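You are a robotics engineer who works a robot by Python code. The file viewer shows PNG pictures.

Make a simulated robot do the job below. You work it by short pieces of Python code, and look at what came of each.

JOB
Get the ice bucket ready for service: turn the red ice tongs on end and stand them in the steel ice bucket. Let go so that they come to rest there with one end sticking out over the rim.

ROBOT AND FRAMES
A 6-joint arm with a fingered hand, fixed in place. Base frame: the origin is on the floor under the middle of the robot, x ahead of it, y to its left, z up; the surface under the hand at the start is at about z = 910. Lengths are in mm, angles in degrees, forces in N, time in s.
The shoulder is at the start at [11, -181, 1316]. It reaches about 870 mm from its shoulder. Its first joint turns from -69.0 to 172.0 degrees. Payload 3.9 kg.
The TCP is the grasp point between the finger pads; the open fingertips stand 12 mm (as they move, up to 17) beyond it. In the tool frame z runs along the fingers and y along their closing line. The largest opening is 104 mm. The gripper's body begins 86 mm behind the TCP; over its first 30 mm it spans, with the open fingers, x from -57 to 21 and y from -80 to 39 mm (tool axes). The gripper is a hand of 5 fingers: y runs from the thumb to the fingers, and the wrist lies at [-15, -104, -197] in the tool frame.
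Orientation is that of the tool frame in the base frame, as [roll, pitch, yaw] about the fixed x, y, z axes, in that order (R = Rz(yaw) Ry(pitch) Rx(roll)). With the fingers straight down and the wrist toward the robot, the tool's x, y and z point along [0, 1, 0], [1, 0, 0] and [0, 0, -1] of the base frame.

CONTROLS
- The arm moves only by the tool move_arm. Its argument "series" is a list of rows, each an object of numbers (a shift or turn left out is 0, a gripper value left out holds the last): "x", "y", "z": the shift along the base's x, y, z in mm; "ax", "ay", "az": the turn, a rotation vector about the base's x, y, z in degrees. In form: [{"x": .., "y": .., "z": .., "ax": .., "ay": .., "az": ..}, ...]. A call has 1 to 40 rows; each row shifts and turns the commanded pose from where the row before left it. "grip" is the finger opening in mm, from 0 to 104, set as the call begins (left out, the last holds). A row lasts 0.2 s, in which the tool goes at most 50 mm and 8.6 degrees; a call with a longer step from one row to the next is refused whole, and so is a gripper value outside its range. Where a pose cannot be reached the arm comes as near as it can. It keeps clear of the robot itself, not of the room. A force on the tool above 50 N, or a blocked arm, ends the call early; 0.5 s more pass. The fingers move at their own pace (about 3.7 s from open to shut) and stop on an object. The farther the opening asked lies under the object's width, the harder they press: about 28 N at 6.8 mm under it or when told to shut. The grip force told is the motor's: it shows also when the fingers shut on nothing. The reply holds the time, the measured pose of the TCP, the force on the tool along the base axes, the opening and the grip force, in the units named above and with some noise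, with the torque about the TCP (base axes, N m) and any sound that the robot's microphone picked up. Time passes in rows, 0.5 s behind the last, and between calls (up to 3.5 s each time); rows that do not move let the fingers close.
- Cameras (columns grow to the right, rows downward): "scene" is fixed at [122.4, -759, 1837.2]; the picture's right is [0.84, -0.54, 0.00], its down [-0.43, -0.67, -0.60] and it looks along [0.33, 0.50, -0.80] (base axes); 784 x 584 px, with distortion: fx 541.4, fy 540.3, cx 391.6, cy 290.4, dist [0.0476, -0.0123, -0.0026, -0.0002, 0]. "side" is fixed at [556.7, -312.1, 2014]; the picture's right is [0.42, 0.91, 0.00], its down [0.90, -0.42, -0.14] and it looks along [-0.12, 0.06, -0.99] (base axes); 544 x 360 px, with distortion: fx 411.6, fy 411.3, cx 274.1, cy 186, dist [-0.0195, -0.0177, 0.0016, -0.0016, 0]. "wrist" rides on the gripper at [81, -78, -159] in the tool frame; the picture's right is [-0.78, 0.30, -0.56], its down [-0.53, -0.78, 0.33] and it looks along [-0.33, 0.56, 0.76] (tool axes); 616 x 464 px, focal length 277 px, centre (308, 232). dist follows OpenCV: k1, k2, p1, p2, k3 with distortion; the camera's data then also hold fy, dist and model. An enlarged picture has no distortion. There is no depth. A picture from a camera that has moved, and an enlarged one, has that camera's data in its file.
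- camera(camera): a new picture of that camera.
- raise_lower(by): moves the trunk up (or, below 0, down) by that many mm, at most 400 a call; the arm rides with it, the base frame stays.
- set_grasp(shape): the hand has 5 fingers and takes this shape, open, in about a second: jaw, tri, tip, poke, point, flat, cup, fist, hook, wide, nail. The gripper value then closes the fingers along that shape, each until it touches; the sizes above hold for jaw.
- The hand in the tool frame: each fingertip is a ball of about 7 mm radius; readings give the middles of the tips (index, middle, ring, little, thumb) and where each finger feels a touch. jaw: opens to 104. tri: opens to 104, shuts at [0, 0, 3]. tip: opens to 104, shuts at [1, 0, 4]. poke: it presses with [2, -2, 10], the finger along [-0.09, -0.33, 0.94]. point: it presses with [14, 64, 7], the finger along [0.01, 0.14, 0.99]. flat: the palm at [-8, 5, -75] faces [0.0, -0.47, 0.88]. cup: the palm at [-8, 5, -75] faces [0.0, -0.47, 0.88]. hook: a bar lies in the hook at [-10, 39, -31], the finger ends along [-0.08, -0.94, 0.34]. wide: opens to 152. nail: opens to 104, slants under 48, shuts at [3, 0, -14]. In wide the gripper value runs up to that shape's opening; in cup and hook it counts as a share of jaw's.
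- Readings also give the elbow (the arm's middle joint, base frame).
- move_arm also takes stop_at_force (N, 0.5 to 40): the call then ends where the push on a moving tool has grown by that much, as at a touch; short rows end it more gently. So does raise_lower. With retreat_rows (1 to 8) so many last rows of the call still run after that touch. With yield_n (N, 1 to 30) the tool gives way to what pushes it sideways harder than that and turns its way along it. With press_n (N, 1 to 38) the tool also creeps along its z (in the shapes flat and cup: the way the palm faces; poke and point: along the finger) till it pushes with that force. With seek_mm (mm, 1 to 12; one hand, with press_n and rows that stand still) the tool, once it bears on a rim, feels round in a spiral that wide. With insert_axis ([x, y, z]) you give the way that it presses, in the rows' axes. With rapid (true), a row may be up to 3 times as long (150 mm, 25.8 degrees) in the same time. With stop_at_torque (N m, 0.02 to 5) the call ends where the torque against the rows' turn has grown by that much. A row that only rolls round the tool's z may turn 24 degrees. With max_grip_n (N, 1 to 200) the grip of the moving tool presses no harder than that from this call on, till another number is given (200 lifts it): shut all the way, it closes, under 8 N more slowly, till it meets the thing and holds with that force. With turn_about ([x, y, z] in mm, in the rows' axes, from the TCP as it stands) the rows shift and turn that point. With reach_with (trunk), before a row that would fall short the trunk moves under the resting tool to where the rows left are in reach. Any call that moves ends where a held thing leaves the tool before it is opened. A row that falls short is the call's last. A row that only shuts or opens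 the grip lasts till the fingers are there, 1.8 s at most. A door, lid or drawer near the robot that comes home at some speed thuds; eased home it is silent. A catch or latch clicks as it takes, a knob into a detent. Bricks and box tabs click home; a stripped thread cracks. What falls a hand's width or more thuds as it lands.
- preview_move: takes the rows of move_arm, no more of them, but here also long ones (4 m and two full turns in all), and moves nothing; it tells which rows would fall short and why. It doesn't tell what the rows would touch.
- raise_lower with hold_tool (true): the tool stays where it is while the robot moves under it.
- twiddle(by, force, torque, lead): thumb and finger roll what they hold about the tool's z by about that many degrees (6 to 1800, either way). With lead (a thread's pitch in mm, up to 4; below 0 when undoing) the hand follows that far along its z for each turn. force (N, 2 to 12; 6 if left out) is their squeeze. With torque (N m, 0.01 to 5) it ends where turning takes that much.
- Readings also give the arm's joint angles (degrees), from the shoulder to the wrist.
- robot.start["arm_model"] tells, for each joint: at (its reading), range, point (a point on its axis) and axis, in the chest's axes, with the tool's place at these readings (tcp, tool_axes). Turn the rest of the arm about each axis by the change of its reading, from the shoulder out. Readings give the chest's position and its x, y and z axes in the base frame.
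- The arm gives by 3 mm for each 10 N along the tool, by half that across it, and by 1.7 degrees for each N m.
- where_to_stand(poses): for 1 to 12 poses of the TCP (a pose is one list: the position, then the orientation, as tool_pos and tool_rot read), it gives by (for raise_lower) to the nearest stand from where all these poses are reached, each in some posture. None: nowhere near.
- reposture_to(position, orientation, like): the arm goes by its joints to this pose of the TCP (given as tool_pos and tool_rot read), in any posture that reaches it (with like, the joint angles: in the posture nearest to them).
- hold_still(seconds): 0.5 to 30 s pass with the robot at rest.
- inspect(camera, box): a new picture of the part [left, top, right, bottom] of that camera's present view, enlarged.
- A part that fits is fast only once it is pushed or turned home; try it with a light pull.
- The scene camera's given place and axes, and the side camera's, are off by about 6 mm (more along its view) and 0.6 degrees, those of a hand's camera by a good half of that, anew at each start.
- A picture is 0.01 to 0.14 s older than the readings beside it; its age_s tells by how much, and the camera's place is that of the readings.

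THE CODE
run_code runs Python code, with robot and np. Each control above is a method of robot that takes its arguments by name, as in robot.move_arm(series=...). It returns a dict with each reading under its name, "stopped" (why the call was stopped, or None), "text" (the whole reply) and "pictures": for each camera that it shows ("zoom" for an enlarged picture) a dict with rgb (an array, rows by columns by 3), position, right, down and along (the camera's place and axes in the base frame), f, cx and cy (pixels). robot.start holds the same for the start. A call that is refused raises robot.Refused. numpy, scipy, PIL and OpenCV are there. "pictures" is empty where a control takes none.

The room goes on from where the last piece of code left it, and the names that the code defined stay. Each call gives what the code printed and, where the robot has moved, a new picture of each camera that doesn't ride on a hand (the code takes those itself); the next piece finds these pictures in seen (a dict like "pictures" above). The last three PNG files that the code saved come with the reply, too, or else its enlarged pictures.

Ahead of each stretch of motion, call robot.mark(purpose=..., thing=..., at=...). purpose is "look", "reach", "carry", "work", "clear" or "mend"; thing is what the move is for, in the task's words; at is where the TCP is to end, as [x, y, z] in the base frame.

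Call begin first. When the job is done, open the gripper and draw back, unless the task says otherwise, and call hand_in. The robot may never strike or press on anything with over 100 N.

Request:
begin()

```text
The code runs in /workdir/runs/start0.
t: 0.0
tool_pos: [369.2, -240.8, 1269.5]
tool_rot: [180.0, -0.1, 90.1]
force: [-0.4, 0.0, 0.2]
ft_torque: [0.02, 0.01, 0.03]
width: 104.0
gripper_force: 0.1
shape: jaw
fingertips: [[6.1, 58.1, 2.7], [-10.6, 58.8, 4.1], [-28.8, 59.0, 0.7], [-42.7, 56.9, -18.7], [-0.2, -58.9, 2.1]]
joint angles: [6.1, 140.8, 0.0, 123.6, -63.9, 37.1, -144.6]
elbow: [16.1, -391.4, 1577.0]
trunk travel left (down, up): [-418.0, 39.0]
chest position: [-28.3, -4.1, 1315.1]
chest axes: [[1.0, 0.0, -0.0049], [0.0, 1.0, 0.0031], [0.0049, -0.0031, 1.0]]
at 0 s; pictures: scene, side
```

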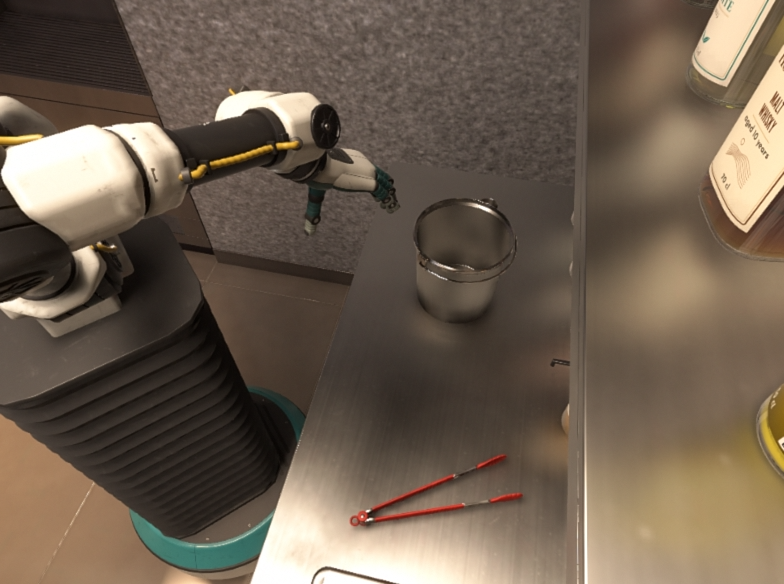

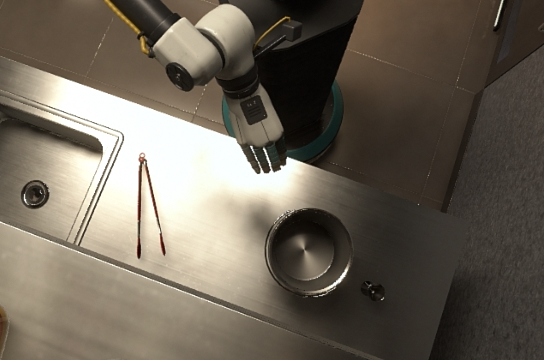

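```python
from PIL import Image
import cv2, json
print({k:v for k,v in robot.start.items() if k not in('pictures','text')})
P=robot.start['pictures']
for k in P: print(k,{a:b for a,b in P[k].items() if a!='rgb'})
z1=robot.inspect(camera='scene',box=[335,420,535,570])['pictures']['zoom']
z2=robot.inspect(camera='side',box=[90,140,220,270])['pictures']['zoom']
w=robot.camera(camera='wrist')['pictures']['wrist']
for n,p in (('z1',z1),('z2',z2),('w',w)):
    Image.fromarray(p['rgb']).save(n+'.png'); print(p['rgb'].shape,{a:b for a,b in p.items() if a!='rgb'})
```

```text
{'stopped': None, 't': 0.0, 'tool_pos': [369.2, -240.8, 1269.5], 'tool_rot': [180.0, -0.1, 90.1], 'force': [-0.4, 0.0, 0.2], 'ft_torque': [0.02, 0.01, 0.03], 'width': 104.0, 'gripper_force': 0.1, 'shape': 'jaw', 'fingertips': [[6.1, 58.1, 2.7], [-10.6, 58.8, 4.1], [-28.8, 59.0, 0.7], [-42.7, 56.9, -18.7], [-0.2, -58.9, 2.1]], 'joint angles': [6.1, 140.8, 0.0, 123.6, -63.9, 37.1, -144.6], 'elbow': [16.1, -391.4, 1577.0], 'trunk travel left (down, up)': [-418.0, 39.0], 'chest position': [-28.3, -4.1, 1315.1], 'chest axes': [[1.0, 0.0, -0.0049], [0.0, 1.0, 0.0031], [0.0049, -0.0031, 1.0]], 'arm_model': {'at': [6.06, 140.77, 0.0, 123.57, -63.86, 37.07, -144.6], 'range': [[-66.0, 170.0], [-23.0, 147.0], [0.0, 0.0], [2.0, 144.0], [-164.0, 164.0], [-115.0, 115.0], [-172.0, 172.0]], 'point': [[40.1, -107.6, 1.4], [40.1, -177.3, 1.6], [32.0, -239.8, 78.3], [42.8, -385.8, 260.3], [141.9, -367.6, 248.4], [293.5, -245.6, 156.7], [326.7, -245.7, 112.9]], 'axis': [[0.0, -1.0, 0.0031], [-0.9944, -0.0003, -0.1055], [0.0, 0.0, 0.0], [-0.0667, 0.7766, 0.6265], [0.8738, 0.3486, -0.3391], [-0.4619, 0.8133, -0.3539], [0.6053, -0.0026, -0.796]], 'slides': [False, False, False, False, False, False, False], 'tcp': [398.8, -231.3,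 -40.2], 'tool_axes': [[-0.001, 1.0, -0.0041], [1.0, 0.001, 0.0044], [0.0044, -0.0041, -1.0]]}}
scene {'position': array([ 122.4, -759. , 1837.2]), 'right': array([ 0.8401, -0.5425,  0.    ]), 'down': array([-0.4336, -0.6714, -0.6011]), 'along': array([ 0.3261,  0.5049, -0.7992]), 'f': 541.4, 'cx': 391.6, 'cy': 290.4, 'fy': 540.3, 'dist': array([ 0.0476, -0.0123, -0.0026, -0.0002,  0.    ]), 'model': 'radial', 'age_s': 0.033}
wrist {'position': array([ 291.2, -157.8, 1427.6]), 'right': array([ 0.2972, -0.7761,  0.5562]), 'down': array([-0.7758, -0.5358, -0.3332]), 'along': array([ 0.5567, -0.3325, -0.7613]), 'f': 276.9, 'cx': 308.0, 'cy': 232.0, 'age_s': 0.025}
side {'position': array([ 556.7, -312.1, 2014. ]), 'right': array([0.4249, 0.9053, 0.    ]), 'down': array([ 0.8966, -0.4208, -0.138 ]), 'along': array([-0.1249,  0.0586, -0.9904]), 'f': 411.6, 'cx': 274.1, 'cy': 186.0, 'fy': 411.3, 'dist': array([-0.0195, -0.0177,  0.0016, -0.0016,  0.    ]), 'model': 'radial', 'age_s': 0.09}
(585, 784, 3) {'position': array([ 122.4, -759. , 1837.2]), 'right': array([ 0.8401, -0.5425,  0.    ]), 'down': array([-0.4336, -0.6714, -0.6011]), 'along': array([ 0.3261,  0.5049, -0.7992]), 'f': 2129.9, 'cx': 222.1, 'cy': -509.1, 'age_s': 0.033}
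(358, 544, 3) {'position': array([ 556.7, -312.1, 2014. ]), 'right': array([0.4249, 0.9053, 0.    ]), 'down': array([ 0.8966, -0.4208, -0.138 ]), 'along': array([-0.1249,  0.0586, -0.9904]), 'f': 1129.7, 'cx': 599.5, 'cy': 127.3, 'age_s': 0.09}
(464, 616, 3) {'position': array([ 291.2, -157.8, 1427.6]), 'right': array([ 0.2972, -0.7761,  0.5562]), 'down': array([-0.7758, -0.5358, -0.3332]), 'along': array([ 0.5567, -0.3325, -0.7613]), 'f': 276.9, 'cx': 308.0, 'cy': 232.0, 'age_s': 0.025}
at 0 s; pictures: z1.png, z2.png, w.png
```

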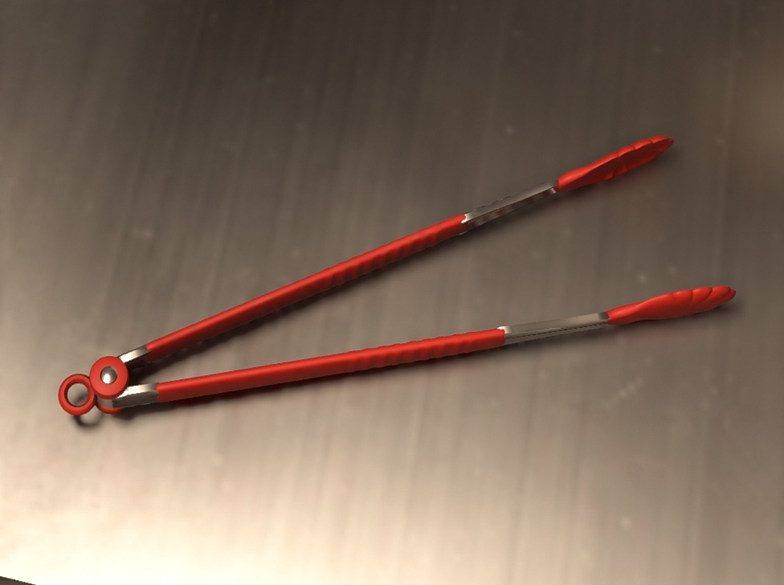

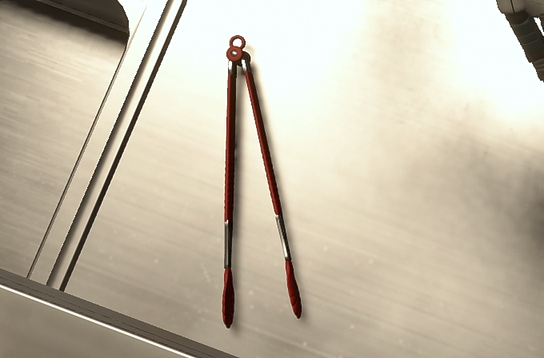

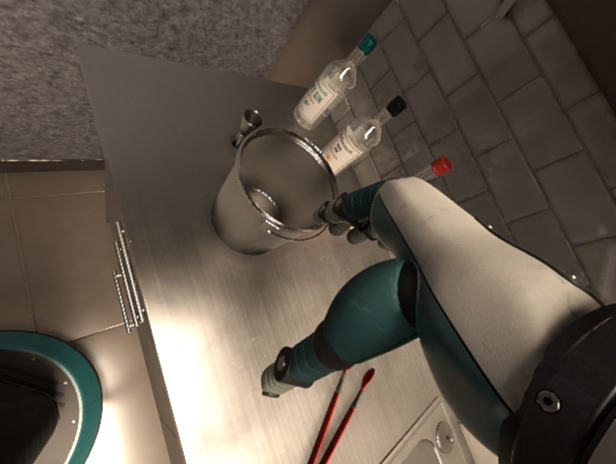

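```python
z3=robot.inspect(camera='scene',box=[385,185,585,335])['pictures']['zoom']
z4=robot.inspect(camera='side',box=[240,195,410,315])['pictures']['zoom']
z5=robot.inspect(camera='wrist',box=[190,90,430,270])['pictures']['zoom']
for n,p in (('z3',z3),('z4',z4),('z5',z5)):
    Image.fromarray(p['rgb']).save(n+'.png'); print(p['rgb'].shape,{a:b for a,b in p.items() if a!='rgb'})
def ray(p,u,v):
    if 'dist' in p and p['dist'] is not None:
        K=np.array([[p['f'],0,p['cx']],[0,p.get('fy',p['f']),p['cy']],[0,0,1]])
        x,y=cv2.undistortPoints(np.array([[[u,v]]],float),K,np.array(p['dist'],float))[0,0]
    else:
        x,y=(u-p['cx'])/p['f'],(v-p['cy'])/p['f']
    d=x*np.array(p['right'])+y*np.array(p['down'])+np.array(p['along'])
    return np.array(p['position'],float),d/np.linalg.norm(d)
def onz(p,u,v,z):
    o,d=ray(p,u,v); return o+d*(z-o[2])/d[2]
def tri(*obs):
    A=np.zeros((3,3));b=np.zeros(3);R=[]
    for p,u,v in obs:
        o,d=ray(p,u,v);M=np.eye(3)-np.outer(d,d);A+=M;b+=M@o;R.append((M,o))
    X=np.linalg.solve(A,b)
    return X.round(1),[round(float(np.linalg.norm(M@(X-o))),1) for M,o in R]
def proj(p,X):
    X=np.atleast_2d(X)-p['position']
    c=np.stack([X@p['right'],X@p['down'],X@p['along']],1)
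    K=np.array([[p['f'],0,p['cx']],[0,p.get('fy',p['f']),p['cy']],[0,0,1]])
    return cv2.projectPoints(c,np.zeros(3),np.zeros(3),K,np.array(p.get('dist',np.zeros(5)),float))[0][:,0]
print('hinge',tri((z1,108,376),(z2,234,53)))
print('ring',tri((z1,77,395),(z2,237.5,42)))
print('tipL',tri((z1,673,141),(z2,299,318)))
print('tipR',tri((z1,736,293),(z2,228,328)))
print('redendL',tri((z1,464,217),(z2,277.5,215)))
print('redendR',tri((z1,501,330),(z2,228.5,221)))
```

```text
(585, 784, 3) {'position': array([ 122.4, -759. , 1837.2]), 'right': array([ 0.8401, -0.5425,  0.    ]), 'down': array([-0.4336, -0.6714, -0.6011]), 'along': array([ 0.3261,  0.5049, -0.7992]), 'f': 2111.2, 'cx': 29.7, 'cy': 410.2, 'age_s': 0.033}
(358, 544, 3) {'position': array([ 556.7, -312.1, 2014. ]), 'right': array([0.4249, 0.9053, 0.    ]), 'down': array([ 0.8966, -0.4208, -0.138 ]), 'along': array([-0.1249,  0.0586, -0.9904]), 'f': 1223.0, 'cx': 119.5, 'cy': -26.7, 'age_s': 0.09}
(464, 616, 3) {'position': array([ 291.2, -157.8, 1427.6]), 'right': array([ 0.2972, -0.7761,  0.5562]), 'down': array([-0.7758, -0.5358, -0.3332]), 'along': array([ 0.5567, -0.3325, -0.7613]), 'f': 710.8, 'cx': 302.9, 'cy': 365.5, 'age_s': 0.025}
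hinge (array([ 207. , -539.6,  940.8]), [2.3, 2.3])
ring (array([ 193.8, -535.4,  926.6]), [2.5, 2.5])
tipL (array([ 465.3, -585.7,  925.9]), [2.3, 2.3])
tipR (array([ 445.3, -649.9,  926.9]), [2.1, 2.1])
redendL (array([ 367.5, -564.4,  932.4]), [2.1, 2.1])
redendR (array([ 352.8, -609.4,  931.3]), [2.2, 2.2])
at 0 s; pictures: z3.png, z4.png, z5.png
```

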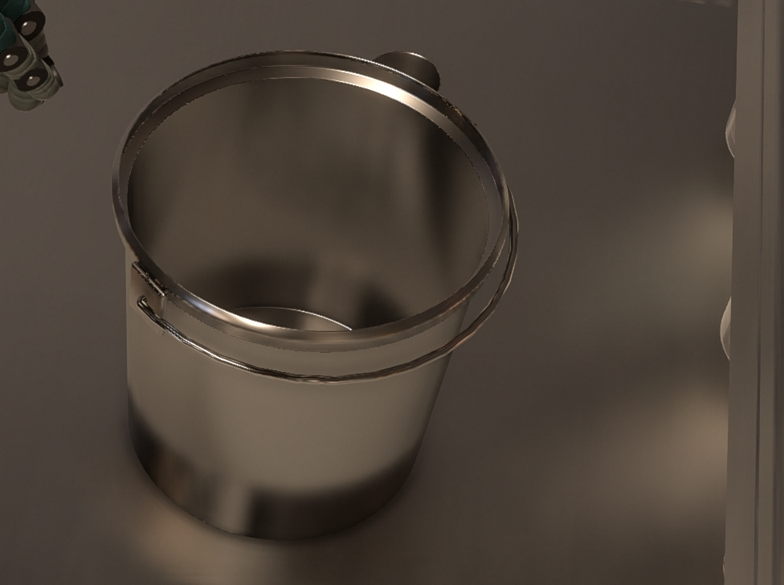

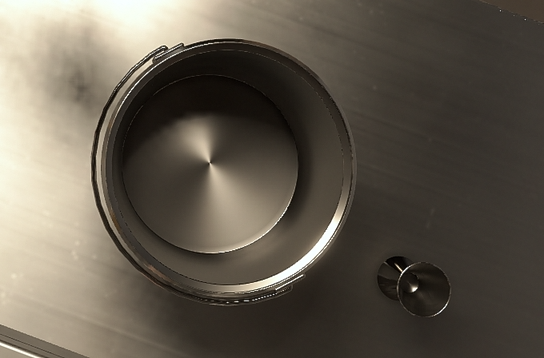

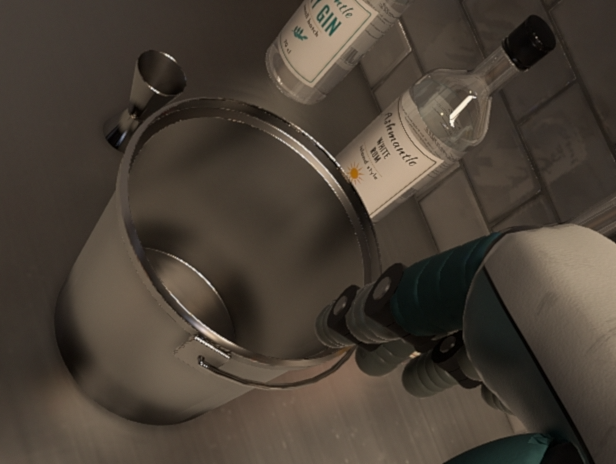

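```python
from scipy.optimize import least_squares
rim={'z3':(z3,[(112,185),(130,125),(200,69),(300,50),(400,71),(470,120),(510,205),(490,275),(420,325),(325,343),(230,331),(135,255)]),
'z4':(z4,[(230,39),(290,56),(335,98),(356,170),(337,240),(290,283),(228,299),(160,276),(115,225),(101,168),(122,98)]),
'z5':(z5,[(205,96),(150,115),(118,175),(133,260),(250,366),(300,366),(381,265),(355,185),(285,120)])}
def res(q,keys):
    r=[]
    for k in keys:
        p,pts=rim[k]
        for u,v in pts:
            X=onz(p,u,v,q[2]); r.append(np.hypot(*(X[:2]-q[:2]))-q[3])
    return r
for keys in (['z3','z4'],['z3','z5'],['z4','z5'],['z3','z4','z5']):
    s=least_squares(res,[600,-230,1100,100],args=(keys,)); print(keys,s.x.round(1),np.std(s.fun).round(1))
for z in (912,920):
    print('bottom c',onz(z4,210,162,z),onz(z4,298,165,z),onz(z4,210,253,z),onz(z4,210,75,z))
    print([onz(z3,u,v,z).round() for u,v in [(135,460),(200,522),(280,541),(360,522),(410,470)]])
    print([onz(z5,u,v,z).round() for u,v in [(55,325),(75,380),(120,414),(165,424),(205,412)]])
# shelf edge
S=P['scene'];D=P['side']
for z in (1200,1300,1350,1400,1450,1500):
    print(z,onz(S,582,10,z).round(),onz(S,567,570,z).round(),'|',onz(D,5,221,z).round(),onz(D,300,352,z).round())
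print('counter edge',[onz(S,u,v,910).round() for u,v in [(253,575),(330,350),(375,215)]],[onz(D,u,v,910).round() for u,v in [(2,57),(200,127),(455,215)]])
z6=robot.inspect(camera='wrist',box=[280,350,420,463])['pictures']['zoom']
z7=robot.inspect(camera='scene',box=[335,480,445,560])['pictures']['zoom']
z8=robot.inspect(camera='scene',box=[435,440,545,520])['pictures']['zoom']
for n,p in (('z6',z6),('z7',z7),('z8',z8)):
    Image.fromarray(p['rgb']).save(n+'.png')
```

```text
['z3', 'z4'] [ 609.3 -247.5 1091.7   95.2] 2.2
['z3', 'z5'] [ 614.8 -245.6 1087.3   97.8] 2.5
['z4', 'z5'] [ 606.5 -244.4 1096.6   96. ] 2.2
['z3', 'z4', 'z5'] [ 609.8 -246.4 1091.7   96.3] 3.0
bottom c [ 605.58699193 -246.02052275  912.        ] [ 641.25680735 -176.23552795  912.        ] [ 677.03425446 -280.44723248  912.        ] [ 535.9108937  -212.44724473  912.        ]
[array([ 529., -233.,  912.]), array([ 535., -285.,  912.]), array([ 564., -318.,  912.]), array([ 606., -331.,  912.]), array([ 650., -319.,  912.])]
[array([ 565., -175.,  912.]), array([ 534., -209.,  912.]), array([ 529., -252.,  912.]), array([ 541., -288.,  912.]), array([ 570., -314.,  912.])]
bottom c [ 605.23209544 -246.50022858  920.        ] [ 640.64296483 -177.22183991  920.        ] [ 676.16068455 -280.67701663  920.        ] [ 536.0618128  -213.17067671  920.        ]
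[array([ 526., -238.,  920.]), array([ 532., -289.,  920.]), array([ 560., -321.,  920.]), array([ 602., -335.,  920.]), array([ 645., -323.,  920.])]
[array([ 561., -175.,  920.]), array([ 530., -209.,  920.]), array([ 525., -251.,  920.]), array([ 538., -286.,  920.]), array([ 566., -312.,  920.])]
1200 [1203.   92. 1200.] [ 337. -766. 1200.] | [ 290. -779. 1200.] [ 763. -354. 1200.]
1300 [1033.  -42. 1300.] [ 303. -765. 1300.] | [ 323. -721. 1300.] [ 737. -349. 1300.]
1350 [ 948. -109. 1350.] [ 287. -764. 1350.] | [ 339. -693. 1350.] [ 725. -347. 1350.]
1400 [ 864. -175. 1400.] [ 270. -764. 1400.] | [ 355. -664. 1400.] [ 712. -344. 1400.]
1450 [ 779. -242. 1450.] [ 253. -763. 1450.] | [ 372. -635. 1450.] [ 699. -341. 1450.]
1500 [ 694. -309. 1500.] [ 236. -763. 1500.] | [ 388. -607. 1500.] [ 687. -339. 1500.]
counter edge [array([  29., -516.,  910.]), array([ 318., -231.,  910.]), array([590.,  38., 910.])] [array([-255., -795.,  910.]), array([ 181., -362.,  910.]), array([696., 162., 910.])]
at 0 s; pictures: z6.png, z7.png, z8.png
```

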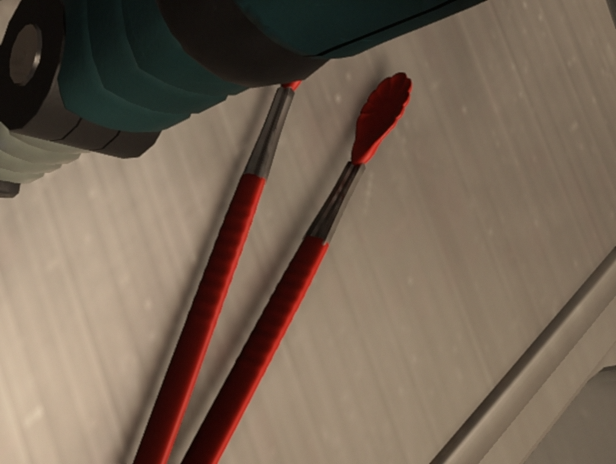

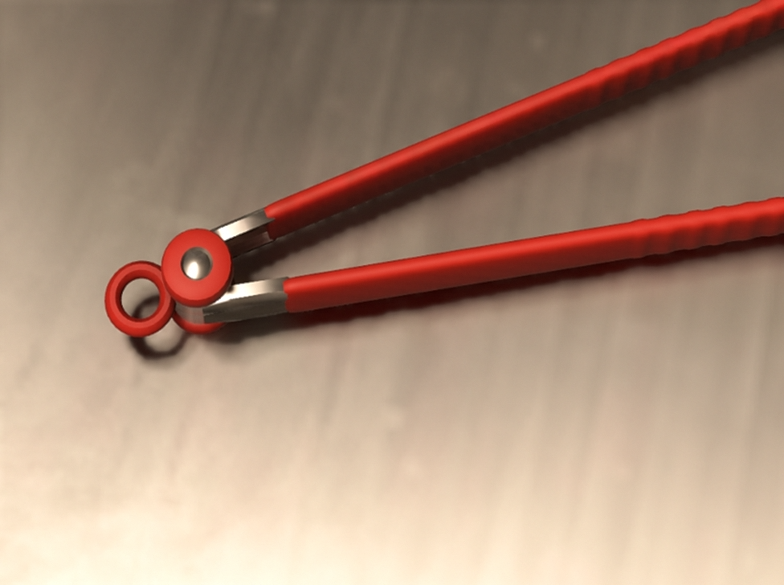

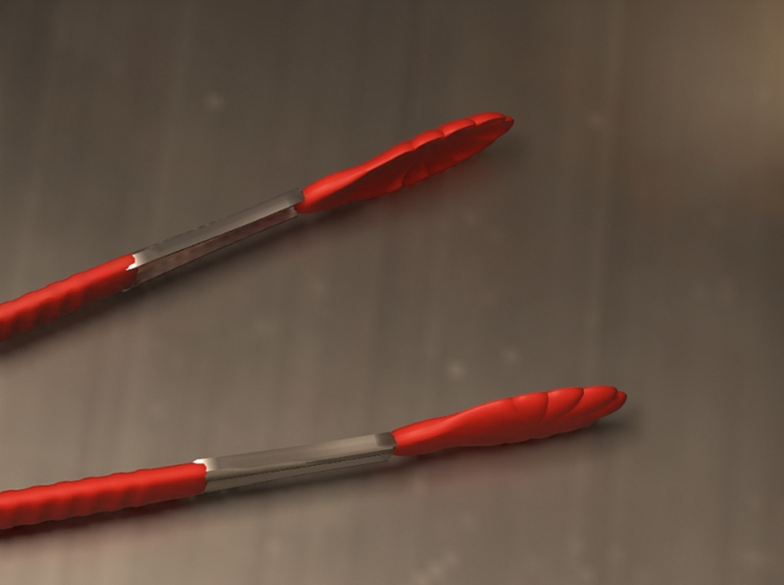

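```python
from scipy.spatial.transform import Rotation as Rot, Slerp
AM=robot.start['arm_model']
q0=np.array(AM['at']);AX=np.array(AM['axis']);PT=np.array(AM['point']);RG=np.array(AM['range'])
CP=np.array(robot.start['chest position']);CA=np.array(robot.start['chest axes']).T
idx=[0,1,3,4,5,6]
def fk(q,full=False):
    R=np.eye(3);t=np.zeros(3);pts=[]
    for i in range(7):
        pts.append(CP+CA@(R@PT[i]+t))
        if i==2: continue
        Ri=Rot.from_rotvec(AX[i]/np.linalg.norm(AX[i])*np.radians(q[i]-q0[i])).as_matrix()
        t=R@(PT[i]-Ri@PT[i])+t;R=R@Ri
    p=CP+CA@(R@np.array(AM['tcp'])+t);M=CA@R@np.array(AM['tool_axes']).T
    return (p,M,np.array(pts)) if full else (p,M)
print(fk(q0,True))
def ik(p,M,qs):
    def f(x):
        q=np.zeros(7);q[idx]=x;a,B=fk(q)
        return np.r_[a-p,300*Rot.from_matrix(B@M.T).as_rotvec()]
    s=least_squares(f,np.array(qs)[idx]);q=np.zeros(7);q[idx]=s.x
    return q,np.linalg.norm(s.fun)
def rpy(M): return Rot.from_matrix(M).as_euler('xyz',degrees=True)
def Rm(r): return Rot.from_euler('xyz',r,degrees=True).as_matrix()
H=np.array([207,-539.6,926.]);T=np.array([455.3,-617.8,926.]);a=(T-H)/np.linalg.norm(T-H);print(a,np.linalg.norm(T-H))
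up=np.array([0,0,1.])
def toolR(ax,nrm,sgn,th):
    # ax: hinge->tips; nrm: from hand to tongs, normal of V plane
    th=np.radians(th);z=nrm*np.cos(th)+ax*np.sin(th);x=sgn*(ax*np.cos(th)-nrm*np.sin(th));return np.stack([x,np.cross(z,x),z],1)
def track(way,q,n=12):
    out=[]
    for (p0,M0),(p1,M1) in zip(way[:-1],way[1:]):
        sl=Slerp([0,1],Rot.from_matrix([M0,M1]))
        for s in np.linspace(0,1,n+1)[1:]:
            q,e=ik(p0+(p1-p0)*s,sl(s).as_matrix(),q);out.append(np.r_[q,e])
    return np.array(out)
np.set_printoptions(suppress=True,linewidth=160,precision=1)
p0=np.array(robot.start['tool_pos']);M0=Rm(robot.start['tool_rot'])
B=np.array([608.5,-246,915.])
for sgn in (1,-1):
    g=H+a*40;Mg=toolR(a,-up,sgn,12)
    o=track([(p0,M0),(g+up*80,Mg),(g,Mg)],q0);print('sgn',sgn,'grasp',o[-1],'\n min',o.min(0),'max',o.max(0))
    for az in (-90,-60,-30,0,30,60,90,120,150):
        l=np.array([np.cos(np.radians(az)),np.sin(np.radians(az)),0]);al=np.radians(18)
        ax=-(up*np.cos(al)+l*np.sin(al));nr=l*np.cos(al)-up*np.sin(al)
        Mf=toolR(ax,nr,sgn,12);pf=B+l*15-ax*220
        o2=track([(g,Mg),(g+up*120,Mg),(pf+up*200,Mf),(pf,Mf)],o[-1][:7])
        print(az,'turn',np.degrees(Rot.from_matrix(Mf@Mg.T).magnitude()).round(),o2[-1],'min',o2.min(0)[idx],'max',o2.max(0)[idx+[7]])
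```

```text
(array([ 370.30302, -235.27538, 1272.22885]), array([[-1.02009000e-03,  1.00002156e+00, -5.00000000e-04],
       [ 1.00001271e+00,  9.86360000e-04, -1.00000000e-03],
       [-9.95100000e-04, -4.96900000e-04, -1.00003427e+00]]), array([[  11.80686, -111.70434, 1315.96995],
       [  11.80784, -181.40496, 1315.95388],
       [   4.08367, -244.14273, 1392.49982],
       [  15.77547, -390.70693, 1573.9943 ],
       [ 114.81716, -372.47004, 1561.66513],
       [ 265.96783, -250.18577, 1469.60049],
       [ 298.95321, -250.14999, 1425.6375 ]]))
[ 0.95381461 -0.3003959   0.        ] 260.3231261336572
sgn 1 grasp [ -42.3   99.5    0.   105.1 -132.8   71.6  -26.7   24.8] 
 min [ -42.3   97.9    0.   105.1 -132.8   45.8 -127.4    0. ] max [ 21.2 131.5   0.  134.5 -80.2  91.7 -26.7  63. ]
-90 turn 123.0 [ -57.3  183.6    0.    76.2  -96.9   45.5 -121.8    0. ] min [ -57.3   98.4   74.2 -132.1   44.2 -155.6] max [ -9.  183.6 115.4 -76.  100.  -27.6  73.6]
-60 turn 146.0 [ -54.7  180.7    0.    88.4 -146.2   33.1  -91.7    0. ] min [ -54.7   98.4   80.5 -146.2   16.2 -162.1] max [-11.  180.7 119.  -89.1  97.7 -27.6  73.6]
-30 turn 170.0 [  37.3   25.5    0.    81.7 -139.7   54.9 -267.     0. ] min [ -40.7   25.1   80.1 -174.1   54.9 -267. ] max [  62.2  103.9  131.1 -124.6  106.5  -27.6   73.6]
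0 turn 166.0 [-59.9 158.7   0.   86.2  98.8  45.6 -38.8   0. ] min [ -59.9   93.3   71.6 -132.1   39.5  -42.8] max [ -1.  158.7 108.8  98.8 102.5  -2.1  73.6]
30 turn 142.0 [  62.3   21.     0.    28.6 -103.8   90.3   21.4    0. ] min [ -40.7   21.    23.9 -139.6   73.4  -49.2] max [  84.4   99.5  108.8 -103.8  149.7   35.7   73.6]
60 turn 119.0 [-91.6 160.8   0.   19.7  57.  103.9 -14.   25.1] min [ -91.6   95.9   16.3 -132.1   73.4  -48.6] max [ -7.3 160.8 108.8  57.3 123.6   2.   73.6]
90 turn 99.0 [  79.3   16.3    0.     2.  -132.   127.5  -21.8   70.1] min [ -40.7   15.9    1.  -187.4   73.4  -87.3] max [  95.8   99.5  108.8 -114.8  168.5   -4.3   77.2]
120 turn 82.0 [-89.6 167.3   0.   13.   13.7 135.7 -57.   84.3] min [ -89.6   95.3    7.  -132.1   73.4  -81.9] max [ -2.9 167.3 108.8  19.9 150.8 -27.6  93.1]
150 turn 73.0 [  79.4    5.4    0.    19.2 -215.9  153.3 -112.    71.5] min [ -40.7    1.1   19.2 -281.3   73.4 -181.3] max [  95.6   99.5  108.8 -114.3  168.2  -27.6   76.8]
sgn -1 grasp [ -45.7   82.8    0.    60.8  -24.6   65.8 -322.8   31.6] 
 min [ -45.7   82.8    0.    52.1  -91.8   49.4 -322.8    0. ] max [  24.8  120.6    0.   124.5  -24.6   82.4 -148.6  114.7]
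-90 turn 123.0 [ -92.7  180.2    0.     1.1  -57.   118.5 -356.    60.1] min [ -92.7   83.    -0.1  -68.8   67.9 -374.7] max [  -2.3  181.4   75.2  -25.7  131.4 -289.    77.4]
-60 turn 146.0 [ -93.9  183.9    0.     0.2  -65.   100.4 -369.    12.1] min [ -93.9   83.    -0.   -68.5   67.9 -385.9] max [  -1.5  184.2   78.1  -25.7  113.4 -291.3   77.4]
-30 turn 170.0 [  48.7   -5.5    0.    73.6 -245.5   89.1 -415.1    0. ] min [ -44.1   -5.8   48.7 -247.6   67.9 -433. ] max [  68.3   87.1   88.3  -25.7  151.9 -292.9   77.4]
0 turn 166.0 [  38.7  -10.9    0.    73.9  -55.1  -63.1 -242.8    0. ] min [ -44.1  -11.9   48.7  -67.5  -80.9 -321.6] max [  61.    86.1  125.7   18.2   90.4 -187.    82.5]
30 turn 142.0 [ -57.7  165.7    0.    96.3    2.9  -41.6 -118.7    0. ] min [ -57.7   83.    48.7  -65.3  -41.6 -321.6] max [  -0.5  166.1  106.9   20.    90.4 -118.7   77.4]
60 turn 119.0 [ -56.7  172.8    0.   100.6  149.3   44.9 -280.7    0. ] min [ -56.7   83.    48.7  -47.2   13.3 -321.6] max [   0.4  172.8  113.8  149.3   90.4 -215.8   77.4]
90 turn 99.0 [ -59.8  157.6    0.    92.9   95.1   50.  -263.5    0. ] min [ -59.8   83.    48.7  -47.6   42.5 -321.6] max [   0.7  157.6   96.1   95.1   90.4 -232.6   77.4]
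120 turn 82.0 [ -71.8  154.6    0.    65.5   59.3   75.5 -246.2    0. ] min [ -71.8   83.    48.7  -51.4   67.9 -321.6] max [   0.1  154.6   81.6   59.3   90.4 -225.7   77.4]
150 turn 73.0 [ -94.1  158.5    0.    18.8   51.2  111.9 -239.8   18.2] min [ -94.1   83.    18.7  -55.3   67.9 -321.6] max [  -1.8  158.5   77.6   52.7  121.  -223.3   77.4]
at 0 s; pictures: none, as the robot has not moved
```

```python
rng=np.random.default_rng(0)
def ikb(p,M,qs):
    def f(x):
        q=np.zeros(7);q[idx]=x;a_,B_=fk(q)
        return np.r_[a_-p,300*Rot.from_matrix(B_@M.T).as_rotvec()]
    s=least_squares(f,np.clip(np.array(qs)[idx],RG[idx,0]+.1,RG[idx,1]-.1),bounds=(RG[idx,0],RG[idx,1]),max_nfev=40);q=np.zeros(7);q[idx]=s.x
    return q,np.linalg.norm(s.fun)
for sgn in (1,-1):
  for s_ in (40,70,100):
    for th in (-15,0,12):
        g=H+a*s_;Mg=toolR(a,-up,sgn,th)
        r=robot.where_to_stand(poses=[list(map(float,np.r_[g,rpy(Mg)]))])
        print(sgn,s_,th,(g+Mg@np.array([-15,-104,-197])).round(),r['text'])
```

```text
1 40 -15 [ 311. -463. 1120.] by: 0.0
1 40 0 [ 262. -448. 1123.] by: None
1 40 12 [ 223. -436. 1116.] by: None
1 70 -15 [ 340. -472. 1120.] by: 0.0
1 70 0 [ 291. -457. 1123.] by: 0.0
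1 70 12 [ 252. -445. 1116.] by: None
1 100 -15 [ 368. -481. 1120.] by: 0.0
1 100 0 [ 319. -466. 1123.] by: 0.0
1 100 12 [ 281. -454. 1116.] by: 0.0
-1 40 -15 [ 276. -670. 1112.] by: 0.0
-1 40 0 [ 228. -655. 1123.] by: None
-1 40 12 [ 189. -643. 1122.] by: None
-1 70 -15 [ 305. -679. 1112.] by: -100.0
-1 70 0 [ 257. -664. 1123.] by: 0.0
-1 70 12 [ 217. -652. 1122.] by: None
-1 100 -15 [ 334. -689. 1112.] by: -200.0
-1 100 0 [ 285. -673. 1123.] by: 0.0
-1 100 12 [ 246. -661. 1122.] by: 0.0
at 0 s; pictures: scene, side
```

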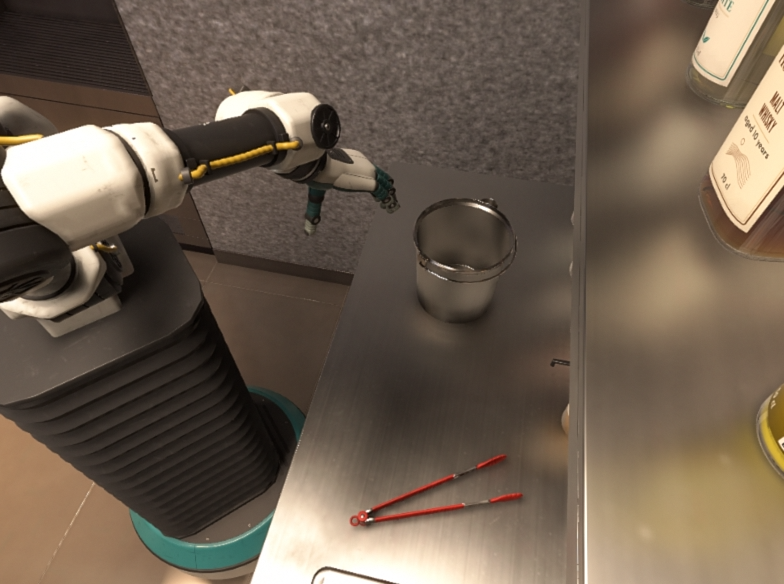

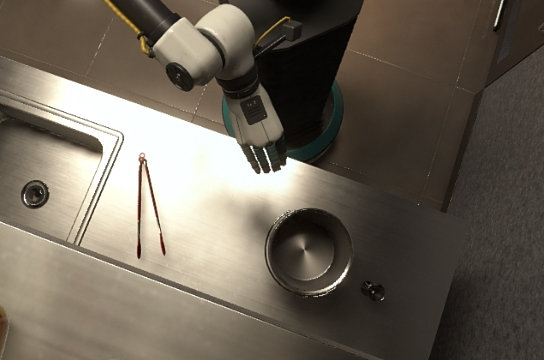

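```python
def allik(p,M,n=24):
    sols=[]
    for k in range(n):
        qs=rng.uniform(RG[:,0],RG[:,1]);q,e=ikb(p,M,qs)
        if e<.5 and not any(np.abs(q-s).max()<2 for s in sols): sols.append(q)
    return sorted(sols,key=lambda q:(round(q[1]),q[4]))
for th in (-10,-13,-16):
    g=H+a*40+up*4;Mg=toolR(a,-up,1,th)
    for q in allik(g,Mg): print('grasp',th,q,fk(q,True)[2][3])
def finalpose(az,al,th,L=220,off=(15,-25)):
    l=np.array([np.cos(np.radians(az)),np.sin(np.radians(az)),0]);al=np.radians(al)
    ax=-(up*np.cos(al)+l*np.sin(al));nr=l*np.cos(al)-up*np.sin(al)
    Mf=toolR(ax,nr,1,th);return B+l*off[0]+Mf[:,1]*off[1]-ax*L,Mf
for az in (-30,-10,10):
    pf,Mf=finalpose(az,18,-14)
    for q in allik(pf,Mf,14): print('final',az,q,fk(q,True)[2][3])
    pf,Mf=finalpose(az,5,-14,off=(0,0))
    for q in allik(pf+up*210,Mf,14): print('  above',az,q,fk(q,True)[2][3])
```

```text
grasp -10 [ -23.9   68.5    0.   112.5   38.  -105.9  125.4] [ -10.6 -489.3 1193.1]
grasp -10 [ -19.1   81.1    0.    95.3 -130.9   95.4  -66.8] [  22.9 -508.3 1257.5]
grasp -10 [-39.8  90.3   0.  114.7  53.7 -88.7 141. ] [  35.7 -512.3 1297.9]
grasp -10 [ -47.   109.6    0.    92.7 -106.3   69.3  -52.4] [ 113.5 -493.2 1369.2]
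grasp -13 [ -17.2   61.2    0.   109.3   32.2 -112.5  116.6] [  -7.4 -471.5 1155.1]
grasp -13 [ -14.2   76.6    0.    93.6 -134.7  101.   -72.5] [  21.6 -503.3 1234.2]
grasp -13 [-45.1  99.1   0.  113.4  61.2 -82.7 142.8] [  70.  -508.2 1331.4]
grasp -13 [ -50.5  113.2    0.    90.2 -101.1   67.7  -55.2] [ 131.8 -485.6 1375.2]
grasp -16 [-48.8 105.5   0.  111.7  67.4 -78.5 142.4] [  98.1 -500.3 1351.2]
final -30 [ 23.1  10.9   0.   98.8  20.8 -35.  -95.2] [ 165.1 -244.2 1027.9]
final -30 [  23.8   27.     0.    84.5 -129.3   23.8   69.1] [ 156.8 -331.5 1057.4]
  above -30 [ 37.6   1.3   0.  117.1   9.4 -57.4 -98.5] [ 236.  -188.9 1070.8]
  above -30 [  37.9   29.2    0.   109.  -150.7   46.7   91.2] [ 212.1 -342.7 1105.5]
final -10 [  27.4   21.7    0.    93.9   62.6  -41.7 -121.2] [ 178.5 -303.9 1055.9]
final -10 [ 29.4  24.7   0.   69.7 -87.4  37.9  23.9] [ 184.3 -319.8 1068. ]
  above -10 [  36.1   21.9    0.   116.8   46.5  -52.7 -100.5] [ 215.8 -304.6 1084.4]
  above -10 [  37.5   33.9    0.    95.9 -106.6   40.3   58. ] [ 201.8 -366.2 1115.5]
  above -10 [-33.6 144.8   0.   96.3 -67.6 -50.7 107.4] [ 187.3 -372.1 1523.9]
final 10 [ 40.3  23.6   0.   50.8 -77.5  62.    7.7] [ 229.9 -313.7 1103. ]
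final 10 [  37.5   26.     0.    77.6   91.5  -59.  -144.7] [ 215.4 -326.6 1097.2]
  above 10 [ 42.4  32.5   0.   81.1 -77.5  55.9  31.7] [ 221.2 -359.4 1129.2]
  above 10 [  39.9   36.1    0.   106.    89.3  -51.7 -120.4] [ 205.2 -376.4 1128.9]
  above 10 [-36.2 145.2   0.  105.8  97.8  63.2 -71.3] [ 197.4 -370.2 1516.8]
  above 10 [-38.7 145.8   0.   80.8 -93.3 -63.8 134.5] [ 207.1 -367.4 1510. ]
at 0 s; pictures: none, as the robot has not moved
```

```python
def jac(q):
    p,M=fk(q);J=[]
    for i in idx:
        d=np.zeros(7);d[i]=.01;p2,M2=fk(q+d)
        J.append(np.r_[p2-p,300*Rot.from_matrix(M2@M.T).as_rotvec()]/.01)
    return np.array(J).T
def sv(q): 
    J=jac(q);return np.linalg.svd(J)[1][-1]*np.sign(np.linalg.det(J))
nv=np.array([.703,-.711,0])
g=H+a*40+up*4;Mg=toolR(a,-up,1,-13)
qg,e=ikb(g,Mg,[-14,76,0,93,-134,101,-72]);print(qg,e,sv(qg),sv(q0))
TP=np.array([[193.8,-535.4,926],[465.3,-585.7,926],[445.3,-649.9,926]]);TPl=(TP-g)@Mg
pa,Ma=finalpose(-10,5,-13,off=(0,0));pa=pa+up*210
qa,e=ikb(pa,Ma,[37,34,0,96,-106,40,58])
def show(q):
    p,M=fk(q);W=p+TPl@M.T;c=p+M@[81,-78,-159]
    print(q[idx].round(),'sv%.2f'%sv(q),'tcp',p.round(),'tips',W[1].round(),W[2].round(),'n',(W[1:]@nv).max().round(),'rB',np.hypot(*(W[1:,:2]-B[:2]).T).round(),'cam',c.round())
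for s in np.linspace(0,1,21): show(qg+(qa-qg)*s)
print('start->pre')
qp=qg+(qa-qg)*.1
for s in np.linspace(0,1,11):
    q=q0+(qp-q0)*s;p,M,pts=fk(q,True);print(q[idx].round(),p.round(),rpy(M).round(),pts[3].round(),pts[5].round())
```

```text
[ -14.2   76.6    0.    93.6 -134.7  101.   -72.5] 1.4467790134574467e-13 0.7927926590266008 -1.4532924127716487
[ -14.   77.   94. -135.  101.  -73.] sv0.79 tcp [ 245. -552.  930.] tips [ 465. -586.  926.] [ 445. -650.  926.] n 775.0 rB [369. 436.] cam [ 378. -512. 1067.]
[ -12.   74.   94. -133.   98.  -66.] sv0.87 tcp [ 274. -536.  925.] tips [ 489. -588.  952.] [ 464. -650.  946.] n 789.0 rB [362. 429.] cam [ 388. -510. 1081.]
[  -9.   72.   94. -132.   95.  -59.] sv0.94 tcp [ 304. -519.  924.] tips [ 508. -591.  978.] [ 479. -651.  966.] n 799.0 rB [360. 425.] cam [ 396. -510. 1095.]
[  -6.   70.   94. -131.   92.  -53.] sv1.02 tcp [ 334. -502.  926.] tips [ 522. -596. 1003.] [ 489. -652.  984.] n 807.0 rB [360. 423.] cam [ 402. -509. 1109.]
[  -4.   68.   94. -129.   89.  -46.] sv1.10 tcp [ 364. -485.  932.] tips [ 530. -601. 1026.] [ 496. -652. 1000.] n 812.0 rB [363. 421.] cam [ 407. -508. 1121.]
[  -1.   66.   94. -128.   86.  -39.] sv1.18 tcp [ 394. -468.  942.] tips [ 535. -605. 1046.] [ 500. -652. 1012.] n 815.0 rB [367. 420.] cam [ 410. -507. 1132.]
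[   1.   64.   94. -127.   83.  -33.] sv1.26 tcp [ 423. -451.  955.] tips [ 537. -610. 1063.] [ 502. -649. 1021.] n 814.0 rB [371. 417.] cam [ 411. -505. 1142.]
[   4.   62.   94. -125.   80.  -26.] sv1.34 tcp [ 451. -435.  971.] tips [ 536. -612. 1075.] [ 503. -644. 1026.] n 812.0 rB [373. 412.] cam [ 413. -503. 1149.]
[   7.   60.   95. -124.   77.  -20.] sv1.42 tcp [ 477. -418.  990.] tips [ 534. -613. 1082.] [ 503. -637. 1028.] n 811.0 rB [374. 404.] cam [ 413. -499. 1155.]
[   9.   57.   95. -122.   74.  -13.] sv1.50 tcp [ 501. -402. 1011.] tips [ 532. -610. 1086.] [ 505. -625. 1026.] n 808.0 rB [372. 393.] cam [ 415. -493. 1160.]
[  12.   55.   95. -121.   71.   -6.] sv1.59 tcp [ 524. -387. 1035.] tips [ 530. -604. 1085.] [ 508. -609. 1022.] n 802.0 rB [366. 377.] cam [ 416. -486. 1163.]
[  15.   53.   95. -120.   68.    0.] sv1.66 tcp [ 544. -372. 1060.] tips [ 530. -593. 1082.] [ 513. -588. 1017.] n 794.0 rB [356. 355.] cam [ 419. -477. 1166.]
[  17.   51.   95. -118.   65.    7.] sv1.73 tcp [ 562. -357. 1088.] tips [ 532. -577. 1077.] [ 521. -563. 1012.] n 784.0 rB [340. 328.] cam [ 422. -465. 1168.]
[  20.   49.   95. -117.   62.   13.] sv1.77 tcp [ 579. -342. 1117.] tips [ 536. -556. 1071.] [ 531. -532. 1009.] n 773.0 rB [319. 296.] cam [ 426. -451. 1170.]
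[  22.   47.   95. -116.   59.   20.] sv1.76 tcp [ 592. -328. 1147.] tips [ 543. -530. 1066.] [ 543. -496. 1008.] n 759.0 rB [292. 259.] cam [ 432. -435. 1174.]
[  25.   45.   95. -114.   56.   27.] sv1.71 tcp [ 604. -315. 1178.] tips [ 552. -499. 1063.] [ 557. -456. 1012.] n 743.0 rB [259. 216.] cam [ 438. -417. 1179.]
[  28.   43.   96. -113.   53.   33.] sv1.64 tcp [ 613. -301. 1210.] tips [ 563. -462. 1064.] [ 572. -412. 1021.] n 724.0 rB [221. 170.] cam [ 445. -396. 1186.]
[  30.   41.   96. -112.   50.   40.] sv1.57 tcp [ 620. -288. 1242.] tips [ 575. -421. 1070.] [ 586. -364. 1036.] n 703.0 rB [178. 120.] cam [ 452. -374. 1195.]
[  33.   38.   96. -110.   47.   46.] sv1.49 tcp [ 625. -275. 1276.] tips [ 587. -376. 1081.] [ 600. -315. 1058.] n 680.0 rB [132.  69.] cam [ 459. -351. 1208.]
[  35.   36.   96. -109.   44.   53.] sv1.40 tcp [ 627. -262. 1310.] tips [ 598. -329. 1099.] [ 611. -264. 1087.] n 654.0 rB [84. 18.] cam [ 465. -326. 1223.]
[  38.   34.   96. -107.   41.   60.] sv1.31 tcp [ 627. -249. 1344.] tips [ 607. -280. 1124.] [ 618. -214. 1124.] n 625.0 rB [34. 34.] cam [ 470. -301. 1242.]
start->pre
[   6.  141.  124.  -64.   37. -145.] [ 370. -235. 1272.] [-180.    0.   90.] [  16. -391. 1574.] [ 266. -250. 1470.]
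[   5.  134.  121.  -71.   43. -136.] [ 380. -265. 1257.] [-178.   -3.   82.] [  25. -420. 1547.] [ 278. -277. 1457.]
[   3.  127.  118.  -77.   49. -128.] [ 389. -297. 1238.] [-176.   -6.   72.] [  32. -445. 1517.] [ 291. -304. 1439.]
[   2.  120.  115.  -84.   54. -119.] [ 396. -330. 1214.] [-174.   -8.   62.] [  38. -467. 1483.] [ 302. -330. 1416.]
[   0.  113.  112.  -91.   60. -110.] [ 401. -364. 1184.] [-172.  -10.   51.] [  42. -485. 1447.] [ 312. -356. 1389.]
[  -1.  107.  109.  -98.   66. -102.] [ 402. -398. 1149.] [-169.  -10.   39.] [  45. -499. 1409.] [ 320. -379. 1357.]
[  -3.  100.  106. -105.   72.  -93.] [ 397. -431. 1110.] [-167.  -10.   26.] [  45. -508. 1370.] [ 326. -401. 1320.]
[  -4.   93.  103. -112.   78.  -85.] [ 385. -460. 1066.] [-166.   -8.   13.] [  43. -512. 1330.] [ 329. -419. 1279.]
[  -6.   86.  100. -118.   83.  -76.] [ 366. -486. 1020.] [-166.   -6.   -0.] [  39. -512. 1290.] [ 329. -434. 1234.]
[  -7.   79.   97. -125.   89.  -68.] [ 339. -506.  972.] [-167.   -3.  -13.] [  33. -506. 1250.] [ 326. -444. 1186.]
[  -9.   72.   94. -132.   95.  -59.] [ 304. -519.  924.] [-170.   -1.  -26.] [  25. -497. 1212.] [ 318. -450. 1136.]
at 0 s; pictures: none, as the robot has not moved
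```

```python
for th in (-10,-12,-14):
  Mg=toolR(a,-up,1,th);q=qg.copy()
  for da,dz in ((0,0),(10,20),(25,45),(45,70)):
    q,e=ik(g+a*da+up*dz,Mg,q);print(th,da,dz,q,round(e,1),round(sv(q),2))
Mg=toolR(a,-up,1,-12);ppre=g+a*42+up*70
qp,e=ik(ppre,Mg,qg);print(qp,e,ppre,rpy(Mg))
for s in np.linspace(0,1,11):
    q=q0+(qp-q0)*s;p,M,pts=fk(q,True);c=p+M@[81,-78,-159];print(q[idx].round(),p.round(),rpy(M).round(),'cam',c.round(),(c@nv).round())
print('pump',[onz(S,552,362,z).round() for z in (1000,1080,1150)])
```

```text
-10 0 0 [ -19.1   81.1    0.    95.3 -130.9   95.4  -66.8] 0.0 0.63
-10 10 20 [ -17.2   83.     0.    95.  -128.9   96.7  -67.9] 0.0 0.54
-10 25 45 [ -12.    82.8    0.    94.1 -129.2  100.6  -71.3] 0.0 0.55
-10 45 70 [  -2.7   78.7    0.    92.3 -134.4  107.4  -78. ] 0.0 0.71
-12 0 0 [ -15.7   78.     0.    94.2 -133.4   99.3  -70.7] 0.0 0.74
-12 10 20 [ -13.4   79.5    0.    94.  -132.   101.   -72. ] 0.0 0.68
-12 25 45 [  -8.2   79.2    0.    93.1 -132.8  104.8  -75.5] 0.0 0.69
-12 45 70 [   0.4   75.9    0.    91.3 -137.7  110.8  -81.8] 0.0 0.81
-14 0 0 [ -12.7   75.3    0.    93.1 -135.9  102.6  -74.3] 0.0 0.84
-14 10 20 [ -10.2   76.5    0.    92.9 -134.9  104.6  -75.8] 0.0 0.79
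-14 25 45 [  -5.    76.3    0.    92.  -135.9  108.4  -79.3] 0.0 0.79
-14 45 70 [   3.1   73.4    0.    90.1 -140.9  113.9  -85.4] 0.0 0.89
[  -0.9   77.     0.    91.7 -136.2  110.1  -80.7] 1.9943755961916014e-11 [ 285.2 -564.2 1000. ] [180.   12.  -17.5]
[   6.  141.  124.  -64.   37. -145.] [ 370. -235. 1272.] [-180.    0.   90.] cam [ 292. -154. 1431.] 315.0
[   5.  134.  120.  -71.   44. -138.] [ 377. -272. 1261.] [-178.   -0.   83.] cam [ 314. -184. 1423.] 352.0
[   5.  128.  117.  -78.   52. -132.] [ 384. -312. 1247.] [-177.   -1.   75.] cam [ 337. -217. 1411.] 391.0
[   4.  122.  114.  -86.   59. -125.] [ 388. -353. 1228.] [-176.   -1.   65.] cam [ 360. -253. 1393.] 433.0
[   3.  115.  111.  -93.   66. -119.] [ 389. -394. 1206.] [-175.   -0.   55.] cam [ 383. -292. 1371.] 477.0
[   3.  109.  108. -100.   74. -113.] [ 386. -434. 1179.] [-174.    1.   44.] cam [ 403. -333. 1344.] 520.0
[   2.  103.  104. -107.   81. -106.] [ 378. -471. 1148.] [-174.    2.   33.] cam [ 418. -375. 1312.] 560.0
[   1.   96.  101. -115.   88. -100.] [ 364. -505. 1113.] [-174.    4.   21.] cam [ 429. -416. 1275.] 597.0
[   0.   90.   98. -122.   95.  -93.] [ 343. -532. 1076.] [-174.    6.    8.] cam [ 432. -457. 1233.] 628.0
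[  -0.   83.   95. -129.  103.  -87.] [ 317. -552. 1038.] [-176.    9.   -5.] cam [ 428. -493. 1187.] 651.0
[  -1.   77.   92. -136.  110.  -81.] [ 285. -564. 1000.] [180.  12. -17.] cam [ 416. -524. 1139.] 665.0
pump [array([ 615., -515., 1000.]), array([ 568., -538., 1080.]), array([ 526., -559., 1150.])]
at 0 s; pictures: none, as the robot has not moved
```

```python
robot.mark(purpose='reach',thing='red ice tongs',at=[float(v) for v in g])
Mg=toolR(a,-up,1,-11);ppre=g+a*36+up*62
qp,e=ik(ppre,Mg,qg);print(qp,e)
r=robot.reposture_to(position=[float(v) for v in ppre],orientation=[float(v) for v in rpy(Mg)],like=[float(v) for v in qp]);print(r['text'])
rr=robot.camera(camera='wrist');w1=rr['pictures']['wrist'];Image.fromarray(w1['rgb']).save('w1.png')
print(proj(w1,np.vstack([TP,[207,-539.6,940.8]])))
```

```text
[  -5.3   79.6    0.    92.8 -132.9  106.3  -76.7] 3.3498747484759715e-13
t: 3.7
tool_pos: [279.0, -562.1, 992.4]
tool_rot: [-179.9, 11.0, -17.4]
force: [0.5, -0.8, 0.9]
ft_torque: [0.0, -0.03, -0.01]
width: 104.1
gripper_force: 0.1
shape: jaw
fingertips: [[6.1, 58.1, 2.7], [-10.6, 58.8, 4.1], [-28.8, 59.0, 0.7], [-42.7, 56.9, -18.7], [-0.2, -58.9, 2.1]]
joint angles: [-5.0, 79.8, 0.0, 93.8, -132.7, 107.2, -76.2]
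elbow: [34.8, -506.7, 1251.8]
trunk travel left (down, up): [-418.0, 39.0]
chest position: [-27.8, -6.2, 1314.5]
chest axes: [[1.0, 0.0, -0.005], [0.0, 1.0, 0.0043], [0.005, -0.0043, 1.0]]
[[319.7 334.4]
 [-70.1 162.2]
 [ 47.1  91.2]
 [321.7 328.7]]
at 4 s; pictures: scene, side, w1.png
```

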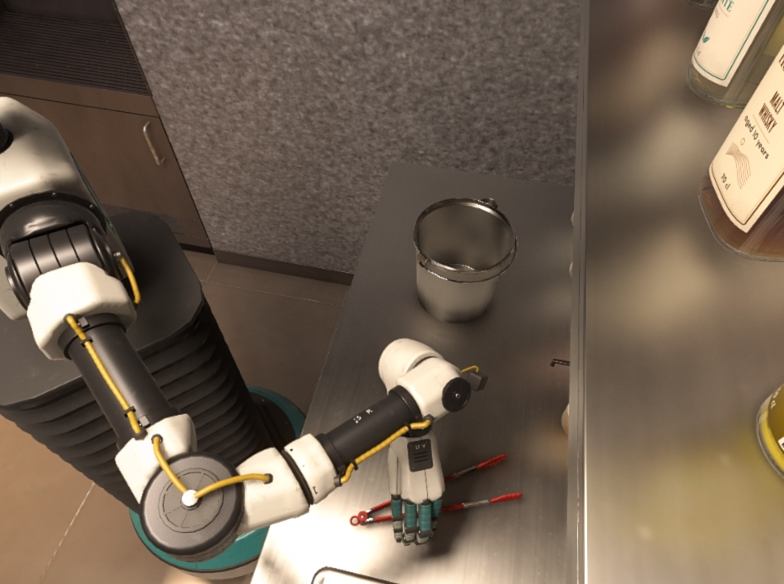

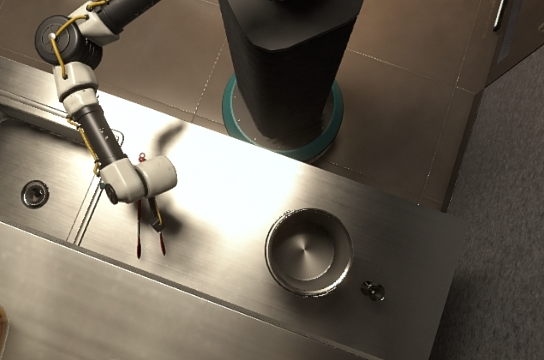

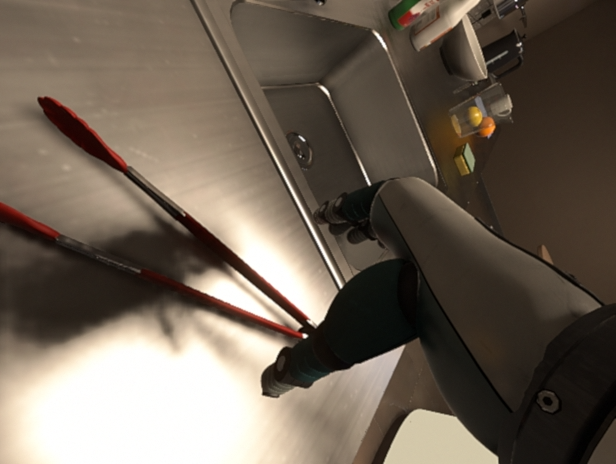

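```python
y1=robot.inspect(camera='wrist',box=[240,270,360,360])['pictures']['zoom']
y2=robot.inspect(camera='wrist',box=[0,80,280,290])['pictures']['zoom']
y3=robot.inspect(camera='scene',box=[335,460,475,565])['pictures']['zoom']
for n,p in (('y1',y1),('y2',y2),('y3',y3)):
    Image.fromarray(p['rgb']).save(n+'.png')
pc=np.array(r['tool_pos']);Mc=Rm(r['tool_rot'])
print(proj(y3,pc+np.array(r['fingertips'])@Mc.T))
print(proj(w1,pc+np.array(r['fingertips'])@Mc.T))
```

```text
[[490.7 400.5]
 [430.7 419.7]
 [367.7 433.3]
 [328.5 415.6]
 [346.9 -20. ]]
[[320.9 217.2]
 [335.4 228.3]
 [354.  238.4]
 [382.5 242. ]
 [274.8 374.4]]
at 4 s; pictures: y1.png, y2.png, y3.png
```

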